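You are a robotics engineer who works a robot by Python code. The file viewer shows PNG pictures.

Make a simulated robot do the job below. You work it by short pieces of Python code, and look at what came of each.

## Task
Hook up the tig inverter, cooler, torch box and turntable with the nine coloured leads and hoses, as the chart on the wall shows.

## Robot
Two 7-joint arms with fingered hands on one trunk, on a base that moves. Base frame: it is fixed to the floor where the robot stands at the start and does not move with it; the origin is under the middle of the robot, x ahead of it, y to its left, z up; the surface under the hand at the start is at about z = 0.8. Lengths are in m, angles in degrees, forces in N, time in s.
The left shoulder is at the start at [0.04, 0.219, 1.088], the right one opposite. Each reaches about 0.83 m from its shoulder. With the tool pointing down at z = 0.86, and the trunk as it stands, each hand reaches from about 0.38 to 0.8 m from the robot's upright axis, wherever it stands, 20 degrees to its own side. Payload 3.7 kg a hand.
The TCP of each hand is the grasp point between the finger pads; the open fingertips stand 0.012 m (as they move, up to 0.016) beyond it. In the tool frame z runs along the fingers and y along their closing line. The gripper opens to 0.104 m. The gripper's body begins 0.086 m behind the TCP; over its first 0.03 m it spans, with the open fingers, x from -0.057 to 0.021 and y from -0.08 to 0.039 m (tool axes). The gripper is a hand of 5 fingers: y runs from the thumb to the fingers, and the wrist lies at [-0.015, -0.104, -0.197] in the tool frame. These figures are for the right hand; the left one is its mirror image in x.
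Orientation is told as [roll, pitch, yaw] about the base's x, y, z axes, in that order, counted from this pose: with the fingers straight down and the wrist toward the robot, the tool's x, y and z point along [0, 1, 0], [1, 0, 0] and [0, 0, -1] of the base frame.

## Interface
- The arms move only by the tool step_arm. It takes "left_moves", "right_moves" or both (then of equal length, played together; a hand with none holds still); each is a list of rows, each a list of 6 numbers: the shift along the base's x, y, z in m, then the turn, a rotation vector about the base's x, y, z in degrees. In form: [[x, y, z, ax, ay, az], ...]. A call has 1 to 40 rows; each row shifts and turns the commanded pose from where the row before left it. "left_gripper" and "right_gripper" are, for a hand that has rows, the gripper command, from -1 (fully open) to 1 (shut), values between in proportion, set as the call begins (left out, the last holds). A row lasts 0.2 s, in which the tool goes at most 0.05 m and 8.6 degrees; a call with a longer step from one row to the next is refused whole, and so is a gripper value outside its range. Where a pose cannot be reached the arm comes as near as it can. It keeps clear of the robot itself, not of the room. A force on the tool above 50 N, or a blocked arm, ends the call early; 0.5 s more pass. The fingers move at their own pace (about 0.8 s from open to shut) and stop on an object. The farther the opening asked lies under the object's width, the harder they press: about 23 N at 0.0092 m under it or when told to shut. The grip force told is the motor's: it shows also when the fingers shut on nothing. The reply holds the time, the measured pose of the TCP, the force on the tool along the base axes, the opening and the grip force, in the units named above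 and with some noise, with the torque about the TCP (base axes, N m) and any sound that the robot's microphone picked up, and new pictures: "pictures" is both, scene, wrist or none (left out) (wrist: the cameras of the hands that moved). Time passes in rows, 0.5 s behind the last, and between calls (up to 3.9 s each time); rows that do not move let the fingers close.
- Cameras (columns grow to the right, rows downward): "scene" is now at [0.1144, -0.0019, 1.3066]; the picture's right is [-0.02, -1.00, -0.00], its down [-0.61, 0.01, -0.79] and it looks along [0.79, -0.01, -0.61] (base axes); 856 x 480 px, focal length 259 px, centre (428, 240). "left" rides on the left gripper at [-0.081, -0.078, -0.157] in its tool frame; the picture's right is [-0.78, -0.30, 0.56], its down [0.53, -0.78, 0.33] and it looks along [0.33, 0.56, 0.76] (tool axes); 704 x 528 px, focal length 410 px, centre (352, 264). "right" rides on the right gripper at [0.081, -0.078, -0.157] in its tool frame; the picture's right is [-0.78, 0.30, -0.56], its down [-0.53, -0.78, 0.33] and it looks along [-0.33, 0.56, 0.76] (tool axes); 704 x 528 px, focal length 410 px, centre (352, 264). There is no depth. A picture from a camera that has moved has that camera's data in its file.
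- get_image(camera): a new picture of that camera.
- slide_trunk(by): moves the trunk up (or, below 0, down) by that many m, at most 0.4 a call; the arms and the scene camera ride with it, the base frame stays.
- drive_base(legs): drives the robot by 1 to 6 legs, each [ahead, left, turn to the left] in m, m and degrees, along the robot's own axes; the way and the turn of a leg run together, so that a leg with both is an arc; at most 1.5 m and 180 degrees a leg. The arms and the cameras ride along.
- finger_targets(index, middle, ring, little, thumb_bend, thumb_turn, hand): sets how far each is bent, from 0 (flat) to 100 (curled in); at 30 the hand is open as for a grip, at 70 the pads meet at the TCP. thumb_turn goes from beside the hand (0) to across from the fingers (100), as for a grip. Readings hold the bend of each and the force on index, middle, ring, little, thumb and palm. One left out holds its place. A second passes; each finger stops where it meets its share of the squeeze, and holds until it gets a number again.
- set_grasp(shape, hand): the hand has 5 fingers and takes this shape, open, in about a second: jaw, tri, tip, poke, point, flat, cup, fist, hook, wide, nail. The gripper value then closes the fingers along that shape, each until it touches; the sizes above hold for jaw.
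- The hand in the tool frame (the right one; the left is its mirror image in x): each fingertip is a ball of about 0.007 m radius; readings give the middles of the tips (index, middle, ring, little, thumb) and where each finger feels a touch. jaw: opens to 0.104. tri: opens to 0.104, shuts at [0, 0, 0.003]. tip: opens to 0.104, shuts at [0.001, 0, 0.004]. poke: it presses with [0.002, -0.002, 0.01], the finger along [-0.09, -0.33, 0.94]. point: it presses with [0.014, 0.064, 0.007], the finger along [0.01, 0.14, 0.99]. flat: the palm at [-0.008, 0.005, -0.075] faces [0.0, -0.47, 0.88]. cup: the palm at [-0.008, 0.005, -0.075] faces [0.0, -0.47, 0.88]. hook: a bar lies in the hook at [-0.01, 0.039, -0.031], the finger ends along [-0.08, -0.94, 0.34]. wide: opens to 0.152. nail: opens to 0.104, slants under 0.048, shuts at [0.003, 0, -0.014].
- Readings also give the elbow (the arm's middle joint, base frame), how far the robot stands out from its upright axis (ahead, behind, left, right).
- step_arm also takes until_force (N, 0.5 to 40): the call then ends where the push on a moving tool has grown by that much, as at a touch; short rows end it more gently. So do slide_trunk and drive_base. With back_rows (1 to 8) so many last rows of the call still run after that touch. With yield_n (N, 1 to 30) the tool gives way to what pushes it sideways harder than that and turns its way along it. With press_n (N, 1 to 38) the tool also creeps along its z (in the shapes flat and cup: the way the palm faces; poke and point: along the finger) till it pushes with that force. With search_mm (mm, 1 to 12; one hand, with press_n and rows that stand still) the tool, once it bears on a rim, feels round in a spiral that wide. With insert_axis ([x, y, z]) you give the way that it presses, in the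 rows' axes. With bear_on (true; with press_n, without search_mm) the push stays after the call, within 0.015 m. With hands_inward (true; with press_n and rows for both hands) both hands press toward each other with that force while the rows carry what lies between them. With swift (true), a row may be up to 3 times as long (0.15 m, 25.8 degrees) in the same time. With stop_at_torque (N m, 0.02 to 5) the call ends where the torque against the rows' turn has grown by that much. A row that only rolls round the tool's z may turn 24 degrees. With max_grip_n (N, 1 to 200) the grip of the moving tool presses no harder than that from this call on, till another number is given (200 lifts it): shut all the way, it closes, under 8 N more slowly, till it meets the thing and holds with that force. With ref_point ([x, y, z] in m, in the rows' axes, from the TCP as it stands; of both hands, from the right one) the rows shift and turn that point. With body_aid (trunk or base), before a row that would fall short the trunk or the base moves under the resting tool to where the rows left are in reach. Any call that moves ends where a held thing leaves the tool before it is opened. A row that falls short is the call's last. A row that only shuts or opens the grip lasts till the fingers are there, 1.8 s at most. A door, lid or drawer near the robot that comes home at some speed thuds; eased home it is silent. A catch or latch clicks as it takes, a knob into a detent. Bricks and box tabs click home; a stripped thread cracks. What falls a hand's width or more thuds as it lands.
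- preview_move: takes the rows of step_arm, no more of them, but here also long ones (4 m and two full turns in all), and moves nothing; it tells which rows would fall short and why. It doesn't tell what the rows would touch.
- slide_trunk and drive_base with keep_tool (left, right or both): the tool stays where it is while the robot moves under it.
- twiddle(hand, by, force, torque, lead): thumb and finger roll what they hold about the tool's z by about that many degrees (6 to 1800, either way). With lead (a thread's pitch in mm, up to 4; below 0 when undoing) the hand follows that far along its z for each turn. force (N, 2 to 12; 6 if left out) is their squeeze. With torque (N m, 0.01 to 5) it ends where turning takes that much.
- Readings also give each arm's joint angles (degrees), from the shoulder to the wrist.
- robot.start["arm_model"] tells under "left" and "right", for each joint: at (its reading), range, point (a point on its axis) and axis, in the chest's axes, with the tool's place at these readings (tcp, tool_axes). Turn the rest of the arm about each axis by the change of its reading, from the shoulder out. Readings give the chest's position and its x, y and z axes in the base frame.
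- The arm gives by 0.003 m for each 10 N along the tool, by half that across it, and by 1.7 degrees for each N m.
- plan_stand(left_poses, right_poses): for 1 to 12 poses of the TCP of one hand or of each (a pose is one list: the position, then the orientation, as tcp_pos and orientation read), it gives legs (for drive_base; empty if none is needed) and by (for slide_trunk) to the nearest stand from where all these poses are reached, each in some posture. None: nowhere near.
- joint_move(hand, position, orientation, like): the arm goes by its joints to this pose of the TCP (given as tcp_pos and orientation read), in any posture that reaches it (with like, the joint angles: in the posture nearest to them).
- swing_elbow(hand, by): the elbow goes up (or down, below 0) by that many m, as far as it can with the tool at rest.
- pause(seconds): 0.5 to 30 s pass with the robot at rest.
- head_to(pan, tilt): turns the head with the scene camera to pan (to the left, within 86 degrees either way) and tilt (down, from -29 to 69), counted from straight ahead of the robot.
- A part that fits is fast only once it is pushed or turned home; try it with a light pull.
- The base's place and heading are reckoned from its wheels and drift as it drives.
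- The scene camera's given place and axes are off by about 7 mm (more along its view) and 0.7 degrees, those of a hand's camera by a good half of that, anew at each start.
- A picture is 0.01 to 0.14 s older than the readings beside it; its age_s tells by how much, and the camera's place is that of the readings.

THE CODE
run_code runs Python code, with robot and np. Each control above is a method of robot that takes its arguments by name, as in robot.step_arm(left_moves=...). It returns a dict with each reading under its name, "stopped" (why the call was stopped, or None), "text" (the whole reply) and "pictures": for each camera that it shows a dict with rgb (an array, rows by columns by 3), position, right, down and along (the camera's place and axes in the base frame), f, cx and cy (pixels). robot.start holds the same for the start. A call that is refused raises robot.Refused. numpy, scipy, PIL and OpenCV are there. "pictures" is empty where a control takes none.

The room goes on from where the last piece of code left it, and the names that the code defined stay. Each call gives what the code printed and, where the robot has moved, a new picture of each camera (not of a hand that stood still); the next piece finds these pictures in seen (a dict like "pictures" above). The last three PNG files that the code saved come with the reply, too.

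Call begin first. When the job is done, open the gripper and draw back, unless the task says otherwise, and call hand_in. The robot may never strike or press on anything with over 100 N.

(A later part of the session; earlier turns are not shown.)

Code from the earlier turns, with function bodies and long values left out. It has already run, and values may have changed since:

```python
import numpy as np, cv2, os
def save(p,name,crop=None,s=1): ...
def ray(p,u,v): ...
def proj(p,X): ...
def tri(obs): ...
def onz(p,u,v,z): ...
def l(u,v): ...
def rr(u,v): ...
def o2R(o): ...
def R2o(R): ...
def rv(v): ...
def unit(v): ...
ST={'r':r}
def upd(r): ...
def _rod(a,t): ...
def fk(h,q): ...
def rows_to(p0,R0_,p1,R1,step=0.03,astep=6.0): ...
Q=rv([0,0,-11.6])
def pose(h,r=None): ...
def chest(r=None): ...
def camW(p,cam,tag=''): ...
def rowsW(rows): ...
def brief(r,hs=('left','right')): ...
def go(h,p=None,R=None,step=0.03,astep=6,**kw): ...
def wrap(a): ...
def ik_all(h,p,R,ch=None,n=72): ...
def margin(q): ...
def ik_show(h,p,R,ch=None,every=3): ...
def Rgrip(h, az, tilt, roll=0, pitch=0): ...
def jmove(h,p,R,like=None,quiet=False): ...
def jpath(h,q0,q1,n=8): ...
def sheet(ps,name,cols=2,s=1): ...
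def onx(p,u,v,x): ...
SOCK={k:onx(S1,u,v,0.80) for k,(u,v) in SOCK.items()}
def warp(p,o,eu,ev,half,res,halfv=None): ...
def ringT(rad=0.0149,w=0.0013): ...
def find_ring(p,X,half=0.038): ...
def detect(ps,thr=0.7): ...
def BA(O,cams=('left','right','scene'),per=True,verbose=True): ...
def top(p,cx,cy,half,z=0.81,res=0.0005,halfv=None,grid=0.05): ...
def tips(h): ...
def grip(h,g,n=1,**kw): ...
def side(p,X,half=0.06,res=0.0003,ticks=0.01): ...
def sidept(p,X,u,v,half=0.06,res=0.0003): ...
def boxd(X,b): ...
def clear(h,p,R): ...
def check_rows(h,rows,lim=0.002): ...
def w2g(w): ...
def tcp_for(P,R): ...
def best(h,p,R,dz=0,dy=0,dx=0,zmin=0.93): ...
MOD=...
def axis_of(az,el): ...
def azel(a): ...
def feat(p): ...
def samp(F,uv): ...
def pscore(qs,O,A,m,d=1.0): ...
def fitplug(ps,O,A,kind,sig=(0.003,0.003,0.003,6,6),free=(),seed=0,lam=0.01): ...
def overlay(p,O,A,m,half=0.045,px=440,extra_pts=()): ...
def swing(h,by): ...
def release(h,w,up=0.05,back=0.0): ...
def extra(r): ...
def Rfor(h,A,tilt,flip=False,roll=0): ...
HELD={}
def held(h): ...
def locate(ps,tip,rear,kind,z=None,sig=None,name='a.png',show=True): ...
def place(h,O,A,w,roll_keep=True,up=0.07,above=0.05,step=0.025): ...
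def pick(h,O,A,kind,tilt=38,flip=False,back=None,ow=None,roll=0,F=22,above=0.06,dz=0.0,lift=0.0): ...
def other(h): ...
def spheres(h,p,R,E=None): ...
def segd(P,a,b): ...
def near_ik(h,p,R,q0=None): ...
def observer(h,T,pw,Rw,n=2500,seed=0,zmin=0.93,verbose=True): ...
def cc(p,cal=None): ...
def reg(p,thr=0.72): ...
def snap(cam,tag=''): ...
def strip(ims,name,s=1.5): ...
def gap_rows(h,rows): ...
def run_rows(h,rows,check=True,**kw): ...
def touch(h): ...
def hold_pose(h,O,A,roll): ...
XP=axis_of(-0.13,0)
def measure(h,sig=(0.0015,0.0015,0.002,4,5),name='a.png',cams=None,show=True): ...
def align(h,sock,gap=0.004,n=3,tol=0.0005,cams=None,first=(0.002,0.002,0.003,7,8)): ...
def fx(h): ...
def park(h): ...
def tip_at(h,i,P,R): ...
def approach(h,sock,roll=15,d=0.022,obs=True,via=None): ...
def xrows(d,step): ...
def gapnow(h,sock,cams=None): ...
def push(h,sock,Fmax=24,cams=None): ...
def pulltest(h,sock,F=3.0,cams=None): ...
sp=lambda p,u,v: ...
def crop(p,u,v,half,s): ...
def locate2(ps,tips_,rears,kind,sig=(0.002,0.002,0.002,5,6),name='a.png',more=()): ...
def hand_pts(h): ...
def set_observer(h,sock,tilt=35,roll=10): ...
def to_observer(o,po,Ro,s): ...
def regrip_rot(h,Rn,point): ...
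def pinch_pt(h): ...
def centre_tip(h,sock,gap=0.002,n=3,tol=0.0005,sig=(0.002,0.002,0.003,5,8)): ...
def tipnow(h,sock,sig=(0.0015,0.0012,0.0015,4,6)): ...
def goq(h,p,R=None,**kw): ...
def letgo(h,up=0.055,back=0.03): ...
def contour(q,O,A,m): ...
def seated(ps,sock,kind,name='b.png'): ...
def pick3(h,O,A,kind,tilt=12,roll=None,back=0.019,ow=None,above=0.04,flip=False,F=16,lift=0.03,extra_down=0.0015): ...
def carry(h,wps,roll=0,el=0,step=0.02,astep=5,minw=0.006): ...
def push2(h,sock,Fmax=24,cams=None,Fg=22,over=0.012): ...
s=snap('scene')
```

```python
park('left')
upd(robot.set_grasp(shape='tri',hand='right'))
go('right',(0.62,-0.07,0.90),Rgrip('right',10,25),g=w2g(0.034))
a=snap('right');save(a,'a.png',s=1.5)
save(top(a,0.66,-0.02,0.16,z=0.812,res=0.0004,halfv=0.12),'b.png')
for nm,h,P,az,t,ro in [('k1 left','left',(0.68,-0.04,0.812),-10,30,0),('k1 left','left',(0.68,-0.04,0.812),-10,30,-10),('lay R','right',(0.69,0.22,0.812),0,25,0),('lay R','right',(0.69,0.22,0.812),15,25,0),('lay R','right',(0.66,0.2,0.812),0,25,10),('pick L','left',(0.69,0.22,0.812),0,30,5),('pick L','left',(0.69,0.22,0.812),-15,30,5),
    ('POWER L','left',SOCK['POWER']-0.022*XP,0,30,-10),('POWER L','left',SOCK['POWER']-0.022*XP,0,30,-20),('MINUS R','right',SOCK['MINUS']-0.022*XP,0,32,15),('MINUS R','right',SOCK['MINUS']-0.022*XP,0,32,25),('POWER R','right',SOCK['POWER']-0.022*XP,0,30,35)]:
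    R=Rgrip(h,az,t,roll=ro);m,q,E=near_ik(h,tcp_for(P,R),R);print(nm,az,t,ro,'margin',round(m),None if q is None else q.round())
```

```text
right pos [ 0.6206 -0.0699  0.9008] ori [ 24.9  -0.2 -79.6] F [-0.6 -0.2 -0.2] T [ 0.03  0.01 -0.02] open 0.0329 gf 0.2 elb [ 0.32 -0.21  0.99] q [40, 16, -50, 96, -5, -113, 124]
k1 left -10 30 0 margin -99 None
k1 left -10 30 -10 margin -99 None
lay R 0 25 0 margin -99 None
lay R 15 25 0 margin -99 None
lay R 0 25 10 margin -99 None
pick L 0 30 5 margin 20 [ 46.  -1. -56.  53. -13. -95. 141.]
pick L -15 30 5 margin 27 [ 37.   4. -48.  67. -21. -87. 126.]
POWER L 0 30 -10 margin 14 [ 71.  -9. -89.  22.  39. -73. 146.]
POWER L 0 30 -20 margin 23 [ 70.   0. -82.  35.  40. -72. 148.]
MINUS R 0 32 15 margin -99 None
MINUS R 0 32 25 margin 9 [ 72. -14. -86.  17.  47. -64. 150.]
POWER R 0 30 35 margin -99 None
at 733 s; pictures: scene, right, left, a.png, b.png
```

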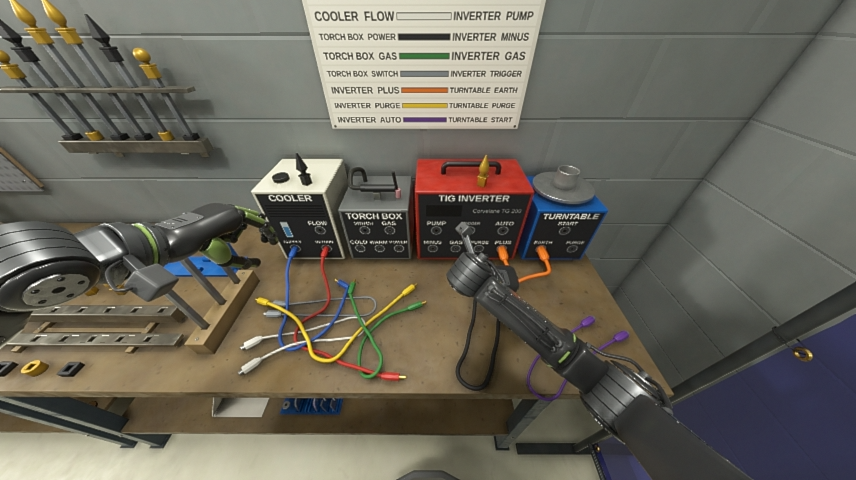

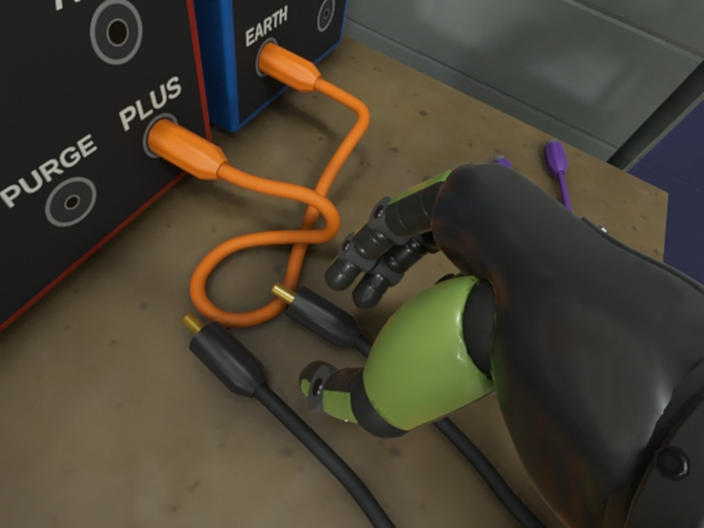

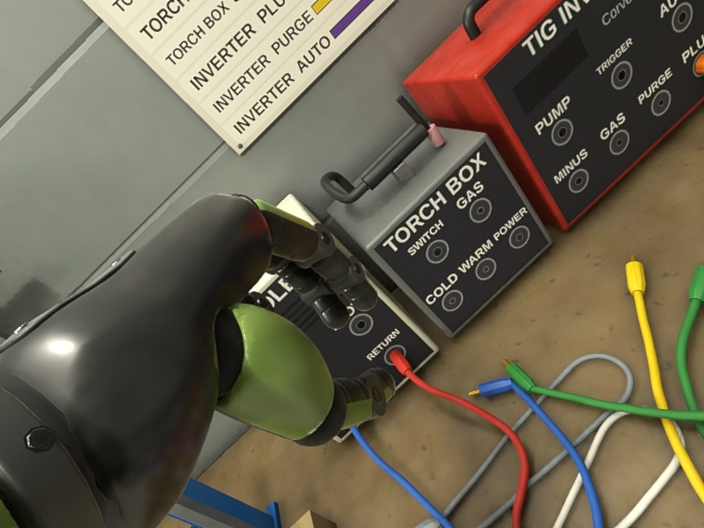

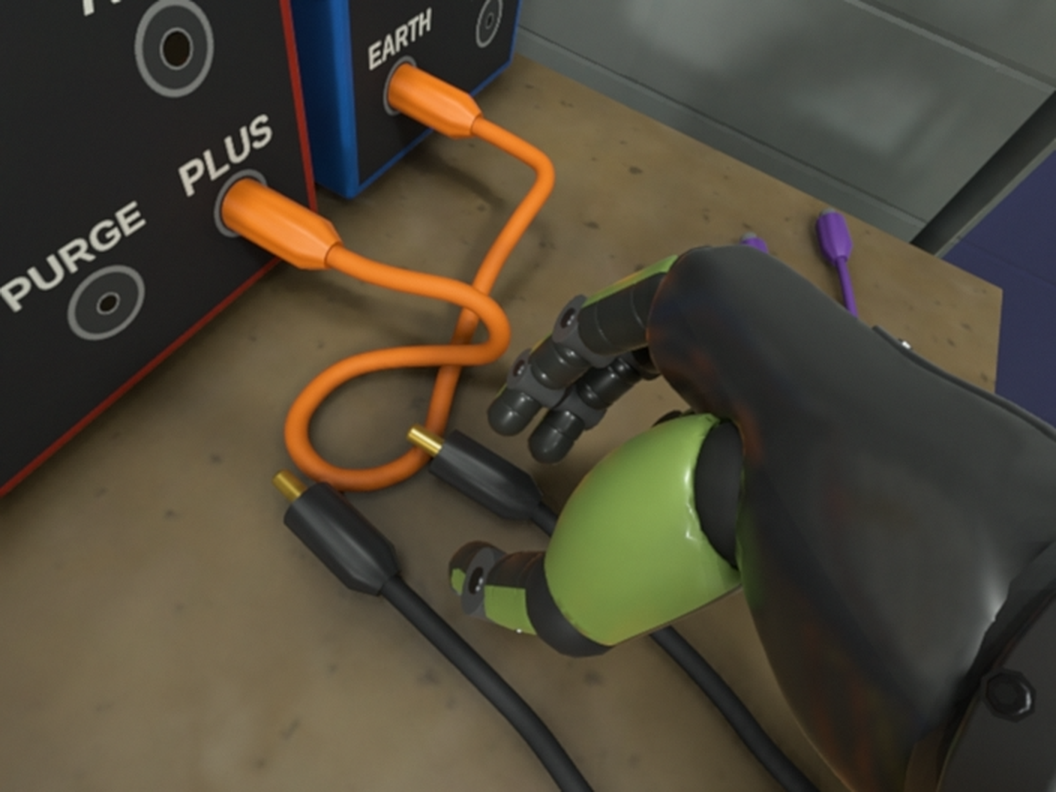

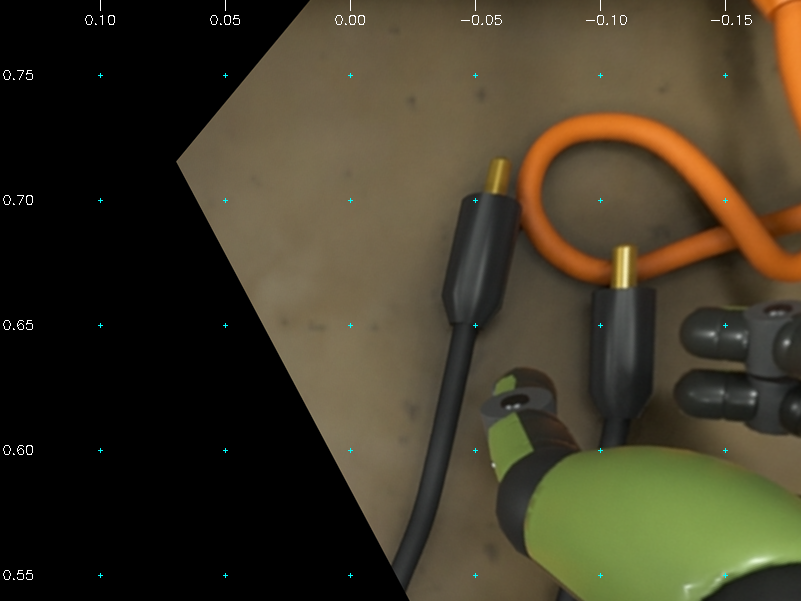

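```python
def mg(h,P,az,t,ro,dz=0,dy=0,dx=0):
    R=Rgrip(h,az,t,roll=ro*(1 if h=='right' else -1));p=tcp_for(P,R);c,C=chest()
    q,E=ik_all(h,p,R,(c+[dx,dy,dz],C),n=36)
    if len(q)==0:return -99
    m=margin(q);ok=(q[:,1]<88)&(E[:,2]>0.95)&(q[:,5]<0)
    return int(np.where(ok,m,-98).max())
print(chest()[0])
T_=[('lay R','right',(0.58,0.05,0.812),0,30,-5),('lay R','right',(0.58,0.05,0.812),-15,30,-5),('pick L','left',(0.58,0.05,0.812),0,30,-5),('pick L','left',(0.58,0.05,0.812),-15,30,-5),('pick L','left',(0.55,0.05,0.812),-15,30,-5),
 ('k1 R','right',(0.68,-0.052,0.812),-9,30,-5),('k2 R','right',(0.643,-0.11,0.812),0,30,-5),
 ('POWER L','left',SOCK['POWER']-0.022*XP,0,30,12),('POWER L','left',SOCK['POWER']-0.022*XP,0,30,20),('MINUS R','right',SOCK['MINUS']-0.022*XP,0,32,15),('MINUS R','right',SOCK['MINUS']-0.022*XP,0,32,25),('IGAS R','right',SOCK['IGAS']-0.022*XP,0,32,12),('PUMP R','right',SOCK['PUMP']-0.022*XP,0,25,20),('POWER R','right',SOCK['POWER']-0.022*XP,0,32,20)]
for nm,h,P,az,t,ro in T_:
    print(nm,az,t,ro,[mg(h,P,az,t,ro,dz) for dz in (0,-0.04,-0.08,-0.12)],'left0.1',[mg(h,P,az,t,ro,dz,0.1) for dz in (0,-0.06)])
print(ST['r']['text'][-1500:])
```

```text
[0.0809 0.0905 1.2238]
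lay R 0 30 -5 [8, 7, 6, 5] left0.1 [7, 8]
lay R -15 30 -5 [5, 6, 7, 7] left0.1 [10, 10]
pick L 0 30 -5 [4, 1, -1, -1] left0.1 [-99, -99]
pick L -15 30 -5 [9, 5, 1, 0] left0.1 [-13, -6]
pick L -15 30 -5 [8, 2, 2, 1] left0.1 [-7, -4]
k1 R -9 30 -5 [16, 12, 7, 4] left0.1 [22, 11]
k2 R 0 30 -5 [17, 10, 6, 6] left0.1 [23, 15]
POWER L 0 30 12 [16, 21, 23, 24] left0.1 [-99, -99]
POWER L 0 30 20 [23, 25, 26, 26] left0.1 [-99, -99]
MINUS R 0 32 15 [-99, -99, 8, 11] left0.1 [24, 26]
MINUS R 0 32 25 [9, 15, 17, 18] left0.1 [27, 30]
IGAS R 0 32 12 [17, 21, 23, 24] left0.1 [31, 28]
PUMP R 0 25 20 [7, 11, 12, 12] left0.1 [30, 28]
POWER R 0 32 20 [-99, -99, -99, -99] left0.1 [-99, 9]
p_pos: [0.5877, 0.2681, 1.1193]
left_orientation: [-0.3, -24.5, -31.1]
left_ft_force: [-0.6, -0.1, 0.1]
left_ft_torque: [0.0, 0.04, -0.01]
left_opening: 0.0263
left_finger_force: 0.1
left_shape: tri
left_bend: [58.0, 59.0, 95.0, 96.0, 60.0, 100.0]
left_finger forces: [0.0, 0.0, 0.0, 0.1, 0.0, 0.0]
left_fingertips: [[-0.0091, 0.0219, 0.0049], [0.0097, 0.0202, 0.0033], [0.0252, -0.0071, -0.0557], [0.0361, -0.0094, -0.0617], [-0.0007, -0.0214, 0.0039]]
left_joint angles: [0.3, 77.7, 14.3, 132.5, 66.6, -51.6, 26.1]
left_elbow: [0.2597, 0.5797, 1.1625]
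right_tcp_pos: [0.5939, -0.1933, 0.9008]
right_orientation: [24.9, -0.2, -91.2]
right_ft_force: [-0.6, -0.1, -0.2]
right_ft_torque: [0.03, 0.0, -0.02]
right_opening: 0.0329
right_finger_force: 0.2
right_shape: tri
right_bend: [57.0, 57.0, 95.0, 96.0, 58.0, 100.0]
right_finger forces: [0.0, 0.0, 0.1, 0.0, 0.1, 0.0]
right_fingertips: [[0.008, 0.0237, 0.0038], [-0.0089, 0.0241, 0.0038], [-0.0253, -0.0069, -0.0568], [-0.0357, -0.0089, -0.0619], [0.0002, -0.0251, 0.0024]]
right_joint angles: [39.5, 16.3, -49.6, 95.7, -5.4, -112.6, 123.9]
right_elbow: [0.274, -0.2669, 0.9927]
right joints allow a turn about the tool's z of: [30.0, -360.0]
trunk travel left (down, up): [-0.461, 0.01]
robot x, y, heading: [0.0897, 0.0736, -11.6]
stands out: [0.567, 0.297, 0.606, 0.365]
chest position: [0.0974, 0.0724, 1.2238]
chest axes: [[0.9801, -0.1986, -0.0018], [0.1986, 0.9801, -0.0015], [0.002, 0.0011, 1.0]]
head pan, tilt: [0.0, 42.0]
stops so far: 1
at 733 s; pictures: none, as the robot has not moved
```

```python
Ok,Ak=locate([a],(188,320),(258,388),'power')
for P in [(0.68,0.06,0.812),(0.70,0.07,0.812),(0.66,0.05,0.812)]:
  for az in (-5,-20):
    print(P,az,'R',[mg('right',P,az,30,-5,dz) for dz in (0,-0.04,-0.08)],'L',[mg('left',P,az,30,-5,dz) for dz in (0,-0.04,-0.08)])
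```

```text
plug [ 0.6978 -0.0565  0.812 ] [-12.3  -0.1] score 0.533
(0.68, 0.06, 0.812) -5 R [-99, 6, 10] L [-99, -2, 3]
(0.68, 0.06, 0.812) -20 R [-99, -99, -99] L [9, 12, 14]
(0.7, 0.07, 0.812) -5 R [-99, -99, 2] L [-99, -99, 1]
(0.7, 0.07, 0.812) -20 R [-99, -99, -99] L [8, 12, 14]
(0.66, 0.05, 0.812) -5 R [9, 9, 5] L [-99, 0, 3]
(0.66, 0.05, 0.812) -20 R [-99, -99, 2] L [10, 12, 14]
at 733 s; pictures: a.png
```

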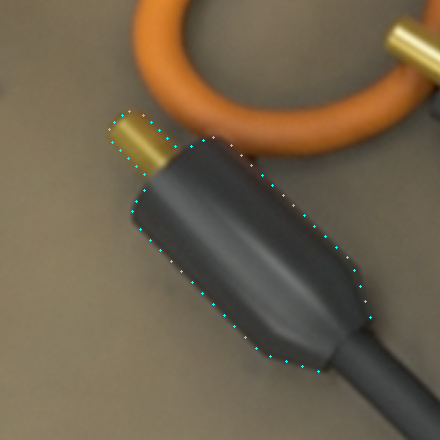

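```python
for X in (0.62,0.68):
  for az in (0,-15,-30):
    print('X',X,'az',az)
    print('   R lay roll15',[mg('right',(X,Y,0.815),az,30,15,-0.04) for Y in (-0.05,0,0.05,0.1,0.15,0.2)])
    print('   L pick      ',[mg('left',(X,Y,0.812),az,30,-5,-0.04) for Y in (-0.05,0,0.05,0.1,0.15,0.2)])
```

```text
X 0.62 az 0
   R lay roll15 [12, 10, 8, 9, 11, 2]
   L pick       [-99, -99, 2, 6, 3, 3]
X 0.62 az -15
   R lay roll15 [14, 14, 13, 9, 3, -9]
   L pick       [-99, 1, 11, 9, 9, 11]
X 0.62 az -30
   R lay roll15 [18, 19, 16, 9, -5, -99]
   L pick       [0, 12, 17, 17, 19, 20]
X 0.68 az 0
   R lay roll15 [19, 18, 17, 15, 7, -99]
   L pick       [-99, -99, -99, 5, 13, 15]
X 0.68 az -15
   R lay roll15 [12, 13, 12, 6, -99, -99]
   L pick       [-99, -99, 6, 17, 19, 19]
X 0.68 az -30
   R lay roll15 [11, 10, 3, -99, -99, -99]
   L pick       [-99, 6, 17, 26, 27, 29]
at 733 s; pictures: none, as the robot has not moved
```

```python
go('right',(0.62,-0.07,0.94),quiet=True)
upd(robot.slide_trunk(by=-0.04));print(chest()[0])
pick('right',Ok,Ak,'power',tilt=28,back=0.027,ow=0.033,dz=0.001,roll=-5,F=25,above=0.05);touch('right')
run_rows('right',[[0,0,0.006,0,0,0]]*4,quiet=True);touch('right')
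carry('right',[(0.70,0.0,0.85,-14),(0.702,0.058,0.84,-17)],roll=12)
O,A,s=measure('right',cams=('right','scene'),name='b.png');print(O,azel(A),s)
```

```text
[0.0796 0.0919 1.1867]
right pos [ 0.6688 -0.051   0.8164] ori [  27.9   -4.9 -102. ] F [0.3 0.9 1.3] T [-0.03 -0.02  0.02] open 0.0175 gf 23.1 elb [ 0.36 -0.1   0.99] q [49, -2, -53, 55, -10, -109, 144]
   tips [ 0.0088  0.0163  0.0043  0.0004 -0.0166  0.0027] ff [11.4, 10.0, 0.0, 0.1, 21.4, 0.1]
   t=740 open 17.5 I(11N)[8, 12, 5] M(10N)[-9, 12, 3] T(21N)[0, -11, 3]
   t=742 open 17.5 I(10N)[8, 12, 5] M(10N)[-9, 12, 3] T(21N)[0, -11, 3]
  at [0.7  0.   0.85] -14 F [-0.1  0.3 -0.9]   t=743 open 17.5 I(10N)[7, 12, 5] M(11N)[-9, 12, 3] T(21N)[1, -11, 3]
  at [0.702 0.058 0.84 ] -17 F [-0.  -0.8 -0.3]   t=744 open 17.5 I(10N)[7, 12, 5] M(11N)[-9, 12, 3] T(21N)[-1, -10, 2]
[0.7022 0.0565 0.8361] (np.float64(-15.164293800950245), np.float64(-4.3680488097880446)) 0.307
at 744 s; pictures: scene, right, left, b.png
```

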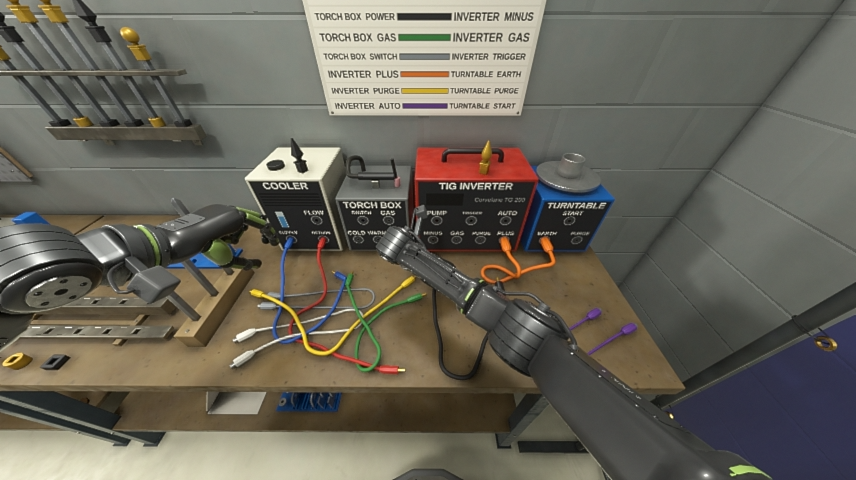

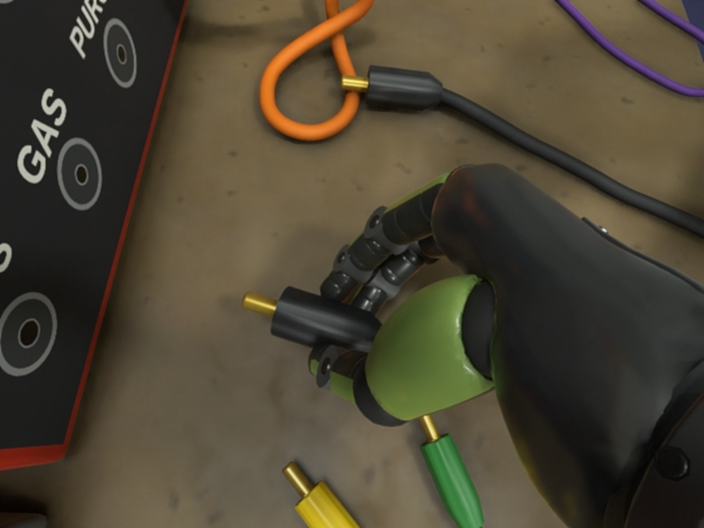

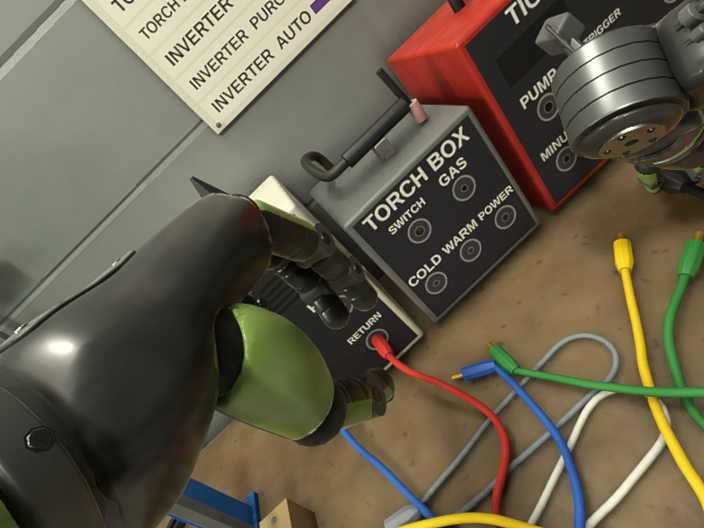

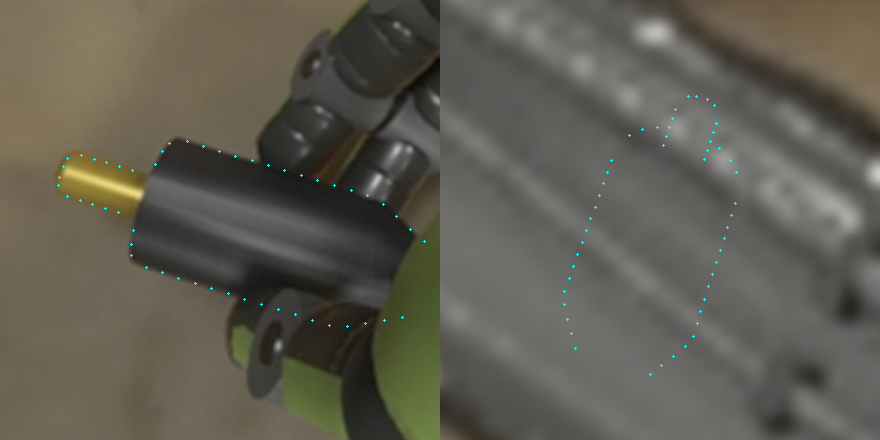

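```python
def laydown(h,maxd=0.04,up=0.06,back=0.0,w=None):
    n=int(maxd/0.004)
    r=run_rows(h,[[0,0,-0.004,0,0,0]]*n,until_force=2.5,check=False,quiet=True)
    O,A=held(h);print('   laid at',O.round(3),np.round(azel(A)),'touched',bool(r['stopped']))
    w=w or 2*MOD[HELD[h]['kind']]['rb']+0.010
    grip(h,w2g(w),n=3,quiet=True);p,R=pose(h);goq(h,p+[-back,0,up],R,step=0.015,quiet=True)
    return O,A
O1,A1=laydown('right',0.028)
go('right',(0.62,-0.08,0.98),Rgrip('right',20,25),quiet=True);park('right')
go('left',(0.60,0.22,0.98),Rgrip('left',-35,28),quiet=True,g=w2g(0.034))
go('left',(0.66,0.085,0.885),Rgrip('left',-20,28))
a=snap('left');s=snap('scene');save(top(a,0.68,0.06,0.12,z=0.812,res=0.0004,halfv=0.1),'b.png')
O,A,m,sc=fitplug([a],[O1[0],O1[1],0.812],axis_of(azel(A1)[0],0),'power',sig=(0.004,0.005,0.0003,7,1));print(O,azel(A),sc);sheet([overlay(a,O,A,m)],'a.png',1)
```

```text
laid at [0.705 0.057 0.812] [-15.  -4.] touched True
left pos [0.6597 0.0839 0.883 ] ori [-28.2  -0.2  70.3] F [ 0.1 -0.7  0. ] T [0.02 0.01 0.  ] open 0.0319 gf 0.0 elb [0.36 0.26 0.99] q [49, -5, -57, 74, -9, -106, 125]
[0.7053 0.0674 0.812 ] (np.float64(1.291967360507954), np.float64(-0.14830300187305862)) 0.416
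at 761 s; pictures: scene, right, left, b.png, a.png
```

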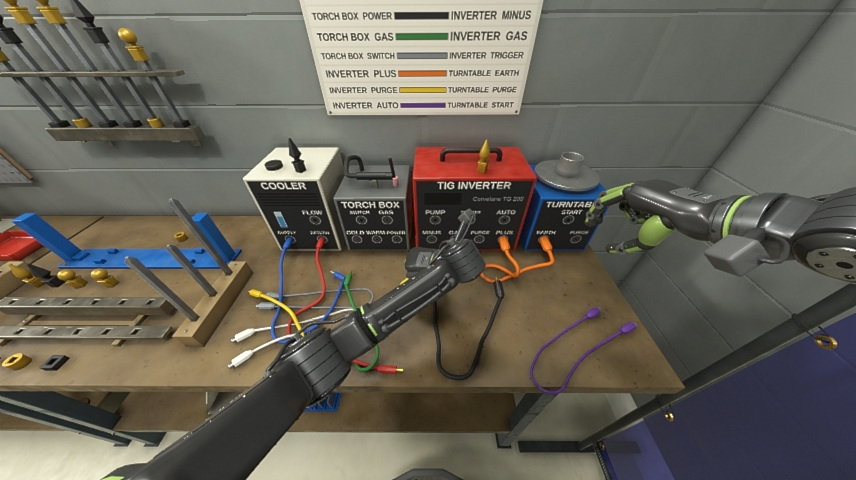

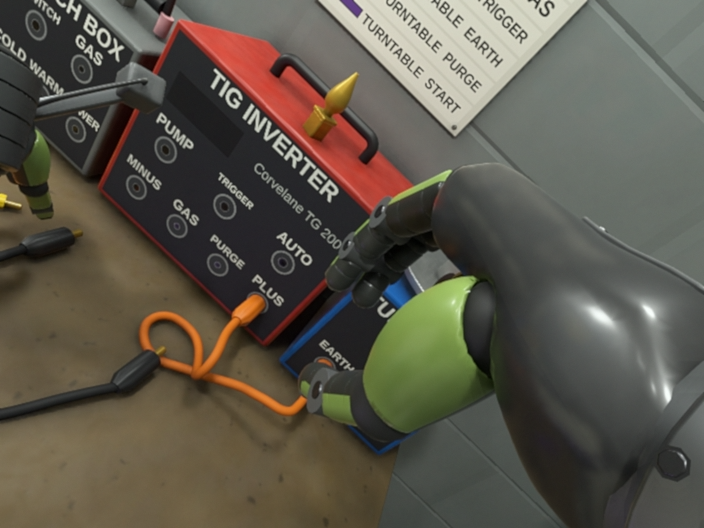

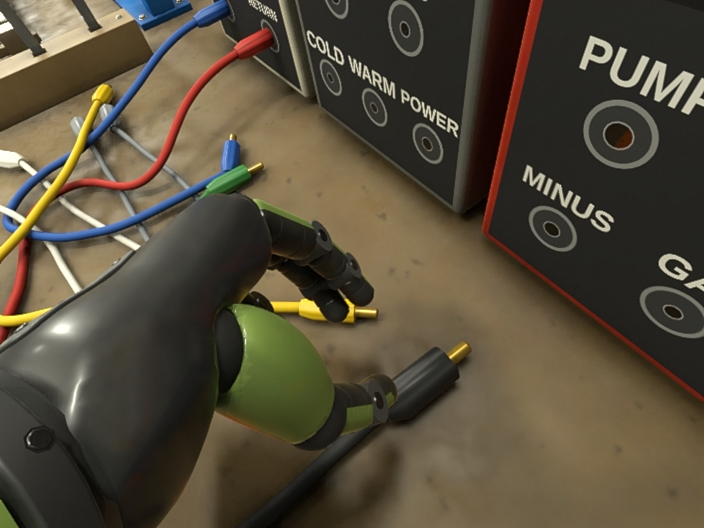

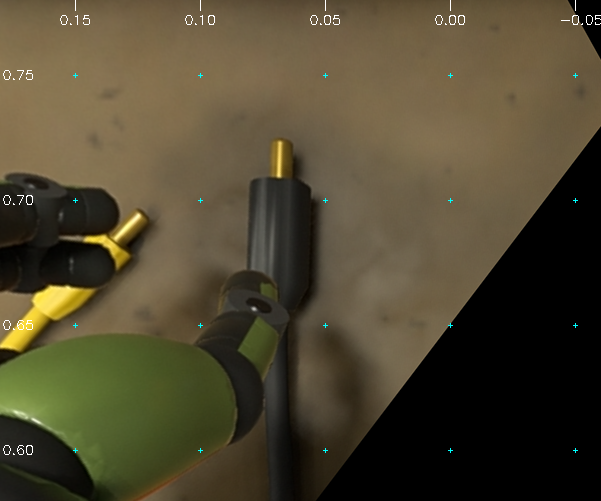

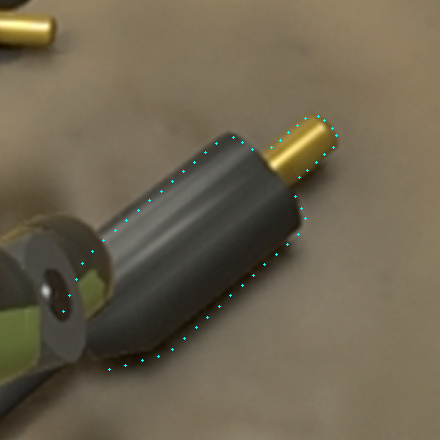

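```python
G=np.array([0.7053-0.022,0.068,0.812]);Af=axis_of(-14,0)
pick('left',G+0.022*Af,Af,'power',tilt=30,back=0.022,ow=0.042,dz=0.001,roll=-4,F=28,above=0.04);touch('left')
run_rows('left',[[0,0,0.006,0,0,0]]*5,quiet=True);touch('left')
O,A,s=measure('left',sig=(0.002,0.002,0.003,7,6));print(O,azel(A),s,HELD['left']['O'],HELD['left']['A'])
```

```text
left pos [0.6816 0.0689 0.8171] ori [-29.9  -4.   75.9] F [ 0.2 -0.6  0.9] T [-0.03  0.    0.  ] open 0.0187 gf 22.8 elb [0.37 0.22 1.02] q [57, -13, -75, 47, 3, -94, 144]
   tips [-0.009   0.0136  0.0035  0.     -0.0199  0.0031] ff [4.5, 3.2, 0.0, 0.0, 7.7, 0.1]
   t=765 open 18.7 I(4N)[-8, 10, 7] M(3N)[6, 7, 3] T(8N)[1, -14, 4]
   t=767 open 14.2 I(11N)[-6, 8, 6] M(9N)[9, 8, 4] T(21N)[0, -14, 3]
[0.7053 0.0649 0.8377] (np.float64(-7.2170438549826486), np.float64(-3.747255968091747)) 0.31 [-0.0157  0.0009  0.0185] [-0.8212  0.1147  0.559 ]
at 767 s; pictures: scene, left, a.png
```

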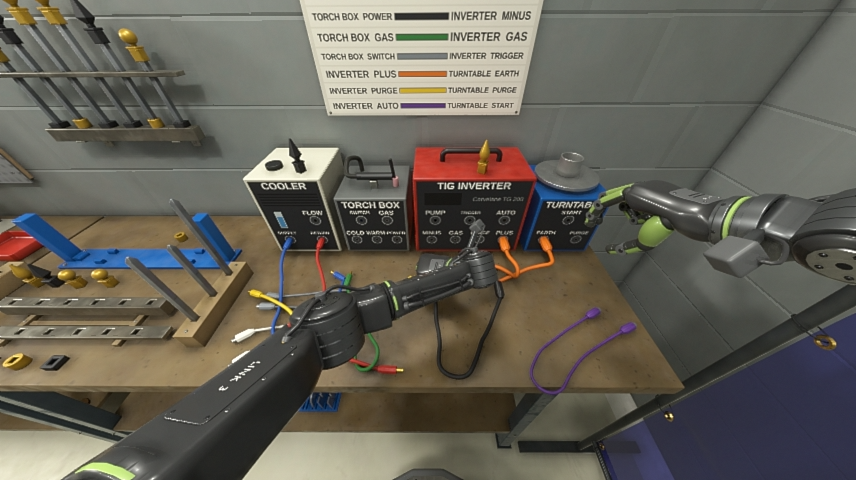

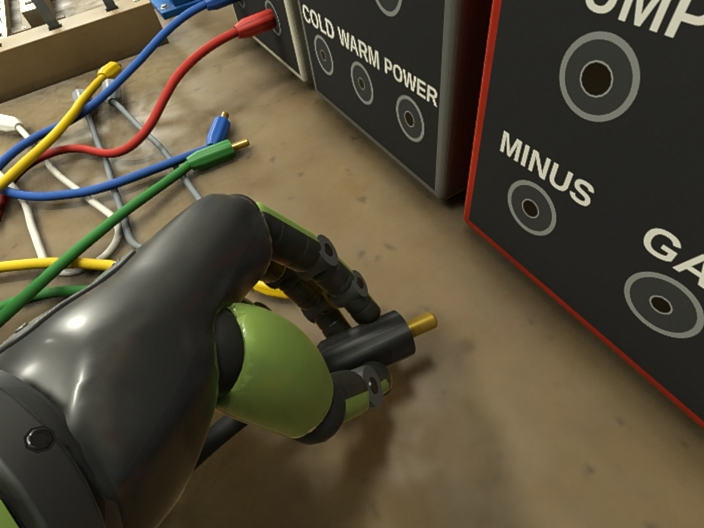

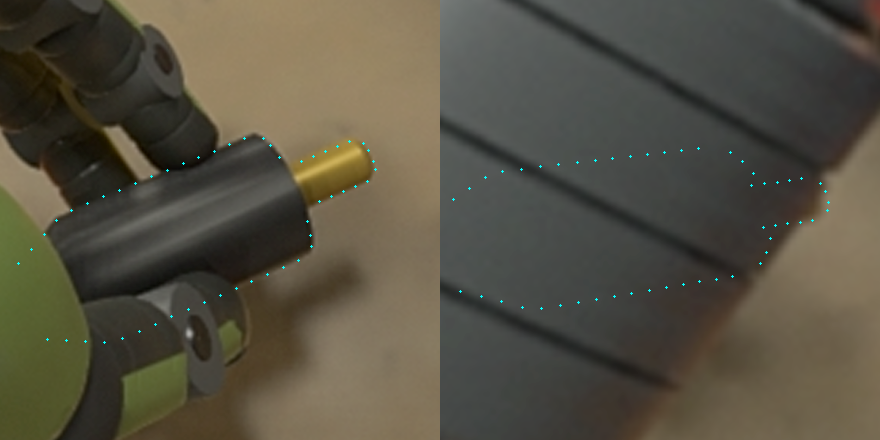

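```python
carry('left',[(0.725,0.15,0.85,-10,-3),(0.725,0.215,0.835,-10,-3)],roll=0)
O1,A1=laydown('left',0.028,up=0.05,back=0.03)
a=snap('left');save(top(a,0.70,0.2,0.12,z=0.812,res=0.0004,halfv=0.1),'b.png')
Ok,Ak,m,sc=fitplug([a],[O1[0],O1[1],0.812],axis_of(azel(A1)[0],0),'power',sig=(0.004,0.005,0.0003,8,1));print(Ok,azel(Ak),sc);sheet([overlay(a,Ok,Ak,m)],'a.png',1)
```

```text
at [0.725 0.15  0.85 ] -10 F [-0.5 -0.1 -0.2]   t=768 open 13.8 I(10N)[-6, 9, 6] M(11N)[10, 8, 4] T(22N)[1, -13, 3]
  at [0.725 0.215 0.835] -10 F [ 0.4  0.6 -0.3]   t=770 open 13.8 I(9N)[-6, 9, 6] M(11N)[11, 8, 4] T(21N)[2, -14, 3]
   laid at [0.725 0.214 0.813] [-10.  -3.] touched True
[0.7267 0.2215 0.812 ] (np.float64(8.155957900310161), np.float64(-0.30011571560172967)) 0.461
at 774 s; pictures: scene, left, b.png, a.png
```

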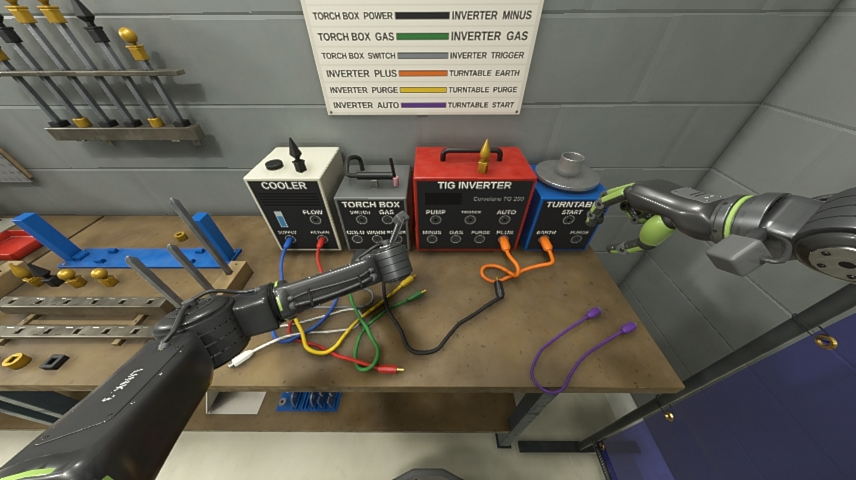

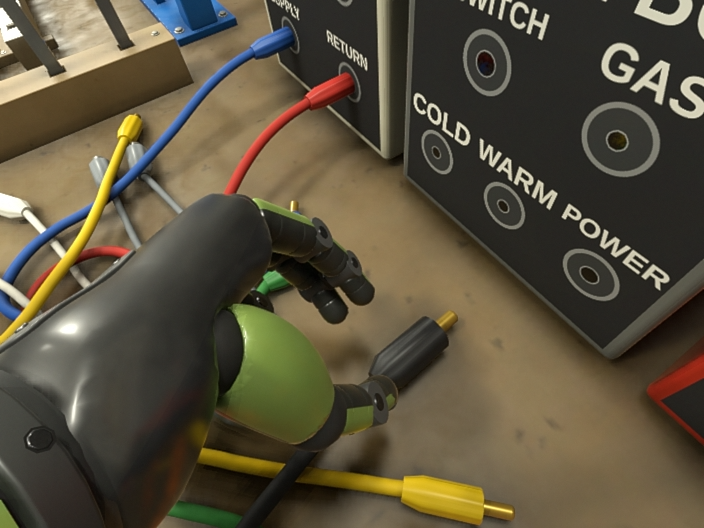

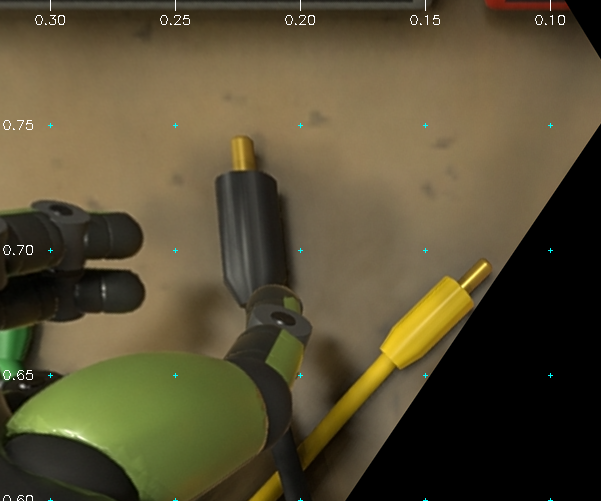

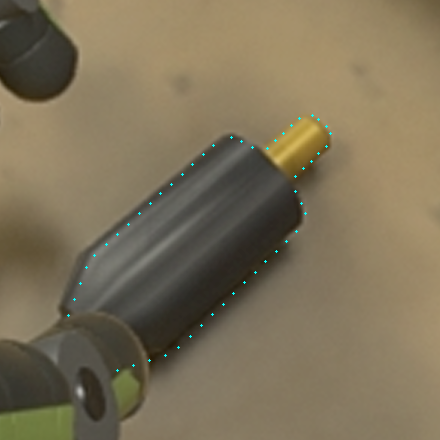

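```python
Ok=Ok+[0,0.0005,0];Ak=axis_of(6,0)
print(mg('left',Ok-0.022*Ak,6,26,-6))
pick3('left',Ok,Ak,'power',tilt=26,back=0.022,ow=0.034,F=28,lift=0.03,extra_down=0.001)
approach('left','POWER',roll=15,d=0.024)
O,A=tipnow('left','POWER',sig=(0.002,0.002,0.003,7,8));print(HELD['left']['O'],HELD['left']['A'])
```

```text
18
   roll -7 down [ 0.6 -0.7  1.5] touched True
   shut [-0.1  0.4 -0. ] F [-0.5 -0.1  0.5]
   t=783 open 17.7 I(8N)[-9, 10, 4] M(7N)[10, 10, 4] T(15N)[0, -13, 4]
   t=784 open 17.8 I(8N)[-7, 11, 4] M(8N)[9, 10, 3] T(15N)[0, -12, 3]
   t=785 open 17.8 I(8N)[-8, 11, 5] M(7N)[10, 9, 3] T(15N)[0, -13, 4]
   clearance when home [(np.float64(0.0063), 'cam', 'inverter'), (np.float64(0.0218), 'index', 'torchbox')]
left pos [0.732  0.1863 0.8617] ori [-25.8  15.2  89.8] F [ 0.7  0.5 -0.4] T [0.   0.03 0.01] open 0.0167 gf 23.2 elb [0.41 0.33 1.06] q [66, 6, -69, 56, 29, -92, 146]
   t=786 open 16.7 I(11N)[-8, 11, 3] M(10N)[9, 10, 3] T(22N)[0, -12, 3]
observer [ 0.7104 -0.0698  0.9454] [-30. -48.  82.] dist 0.43 angle 65 gap 0.14 margin 42
right pos [ 0.7109 -0.07    0.9467] ori [-29.8 -48.2  82. ] F [-0.3 -1.4  0.4] T [-0.03 -0.03  0.03] open 0.036 gf 0.1 elb [ 0.31 -0.31  1.  ] q [42, 37, -39, 68, 139, -45, -108]
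   sock-tip mm [24.6  0.1 -0.3] [-0.6 -0.8] 0.455
[-0.0182  0.0015  0.0118] [-0.8939 -0.0037  0.4483]
at 791 s; pictures: scene, right, left, a.png
```

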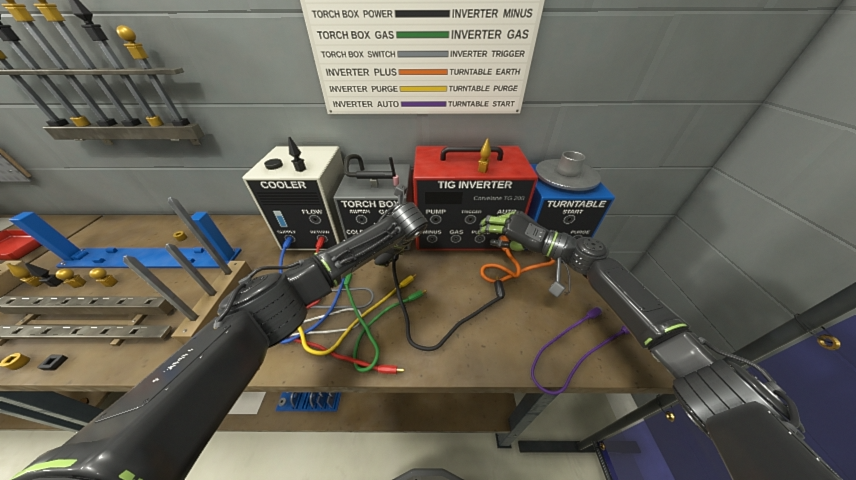

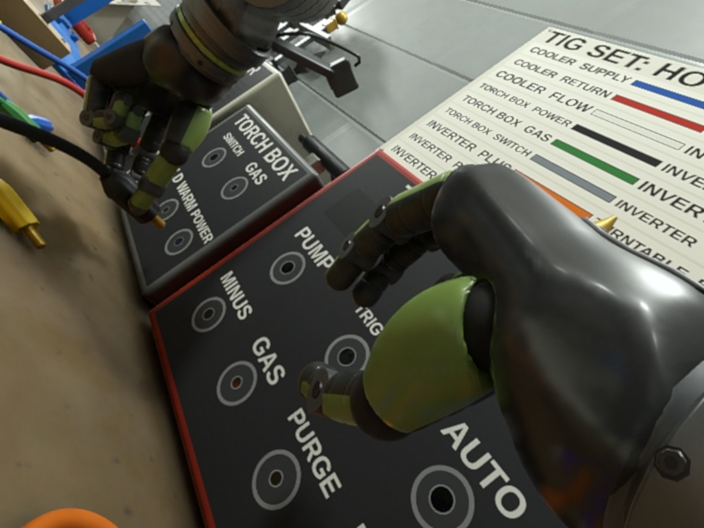

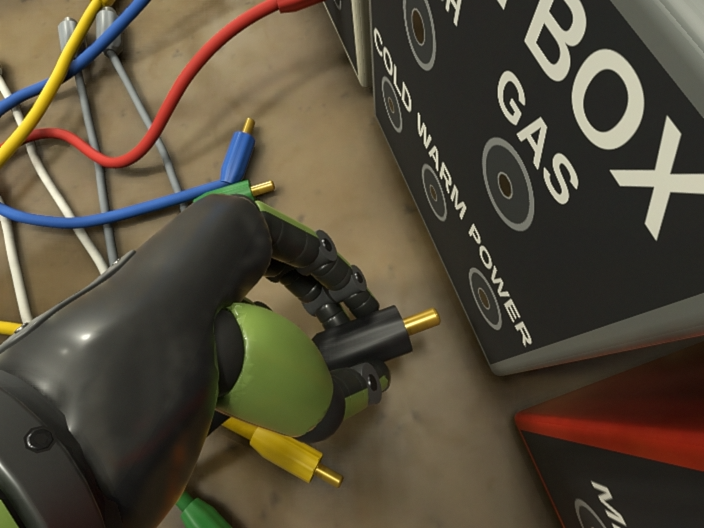

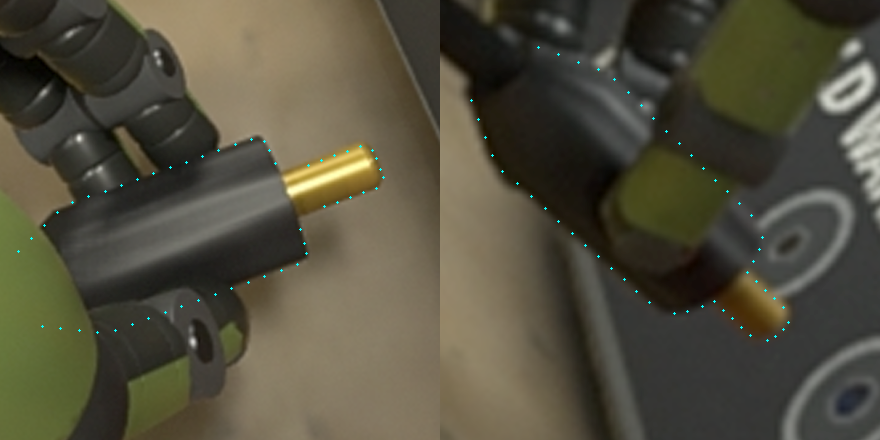

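```python
print(clear('left',*hold_pose('left',SOCK['POWER']+0.003*XP,XP,20))[:2])
go('left',*hold_pose('left',SOCK['POWER']-0.032*XP,XP,20),step=0.01,quiet=True)
e,ang=align('left','POWER',gap=0.003,first=(0.0015,0.0015,0.002,4,5))
if np.hypot(e[1],e[2])<0.001 and ang<3:
    ok=push2('left','POWER',Fmax=26,Fg=32,over=0.014)
```

```text
[(np.float64(0.0175), 'index', 'torchbox'), (np.float64(0.0194), 'thenar', 'torchbox')]
   tip err mm [11.2  0.4 -0.7] az,el [0.2 0.5] score 0.464
   tip err mm [ 0.4 -0.6  0.4] az,el [0.1 0.3] score 0.427
   tip err mm [0.2 0.  0. ] az,el [0.6 0.3] score 0.412
   t=796 open 16.3 I(12N)[-9, 11, 3] M(10N)[8, 11, 4] T(20N)[0, -12, 3]
   face gap mm [12.5  0.5  0.9] [ 0.5 -0.1] score 0.289
   +4.5 F [-4.7  0.7 -1.1]   t=797 open 16.4 I(12N)[-8, 12, 3] M(10N)[10, 11, 4] T(21N)[1, -12, 4]
   +7.5 F [-7.6  1.7 -0.7]   t=798 open 16.4 I(12N)[-7, 11, 2] M(10N)[8, 11, 3] T(21N)[1, -12, 3]
   +10.5 F [-11.7   1.1   0.5]   t=798 open 16.5 I(12N)[-8, 11, 3] M(11N)[10, 11, 3] T(22N)[0, -12, 3]
   +13.5 F [-15.5   1.8   2.1]   t=799 open 16.7 I(12N)[-8, 10, 2] M(12N)[9, 11, 3] T(23N)[2, -12, 4]
   +16.5 F [-18.7   2.2   0.5]   t=800 open 16.8 I(11N)[-9, 11, 3] M(13N)[9, 11, 3] T(23N)[4, -12, 2]
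  >> heard: snap
   +19.5 F [-15.9   2.3   2.6]   t=800 open 16.8 I(11N)[-9, 10, 2] M(12N)[8, 12, 3] T(23N)[4, -12, 2]
   face gap mm [-0.2  1.3  0.1] [-1.  2.] score 0.217
   snap True
at 800 s; pictures: scene, left, a.png
```

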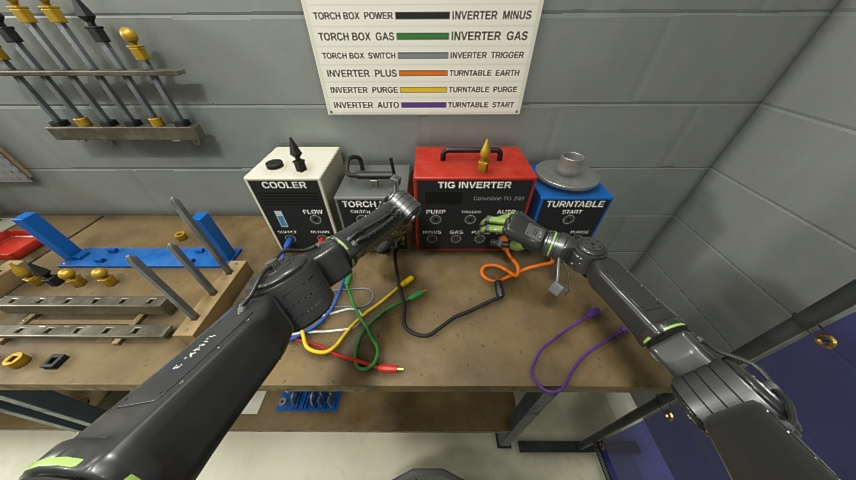

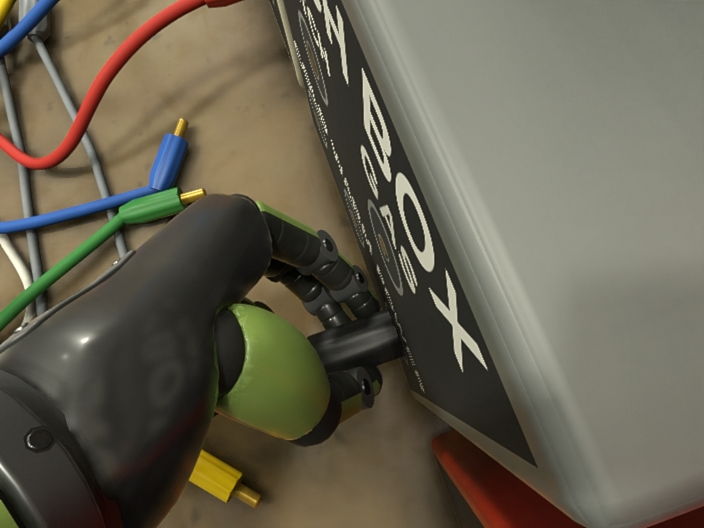

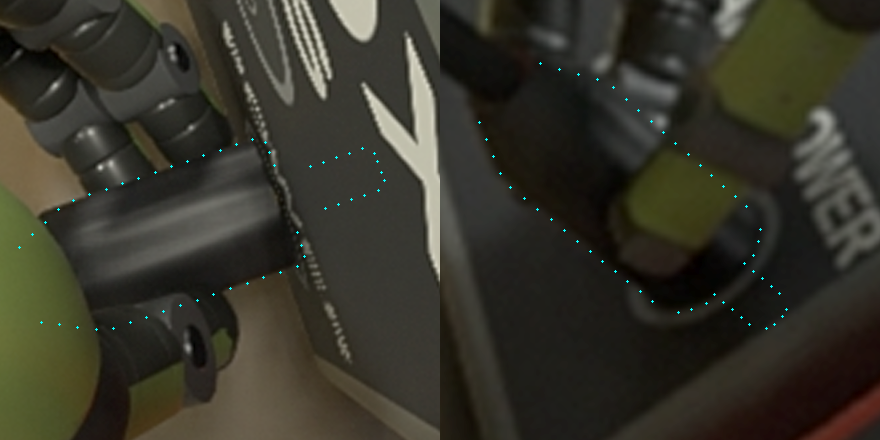

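```python
pulltest('left','POWER',F=3)
letgo('left')
go('left',(0.62,0.30,1.02),quiet=True);park('left')
go('right',(0.64,-0.14,1.0),Rgrip('right',50,35),quiet=True)
go('right',(0.61,-0.085,0.885),Rgrip('right',0,28),g=w2g(0.034))
a=snap('right');save(top(a,0.64,-0.08,0.12,z=0.812,res=0.0004,halfv=0.1),'b.png')
Ok,Ak,m,sc=fitplug([a],[0.661,-0.109,0.812],axis_of(-3,0),'power',sig=(0.004,0.005,0.0003,10,1));print(Ok,azel(Ak),sc);sheet([overlay(a,Ok,Ak,m)],'a.png',1)
```

```text
pull [ 3.7  1.9 -0.3]
   face gap mm [-0.4  1.9 -0.5] [-3.5  2.2] score 0.198
right pos [ 0.6092 -0.0857  0.8839] ori [ 27.8  -0.1 -90. ] F [ 0.2  0.6 -0.4] T [-0.01 -0.02  0.01] open 0.036 gf 0.0 elb [ 0.28 -0.11  0.91] q [28, -1, -26, 98, -37, -112, 107]
[ 0.6633 -0.1078  0.812 ] (np.float64(-2.891096731793201), np.float64(-0.10655794484866626)) 0.469
at 824 s; pictures: scene, right, left, b.png, a.png
```

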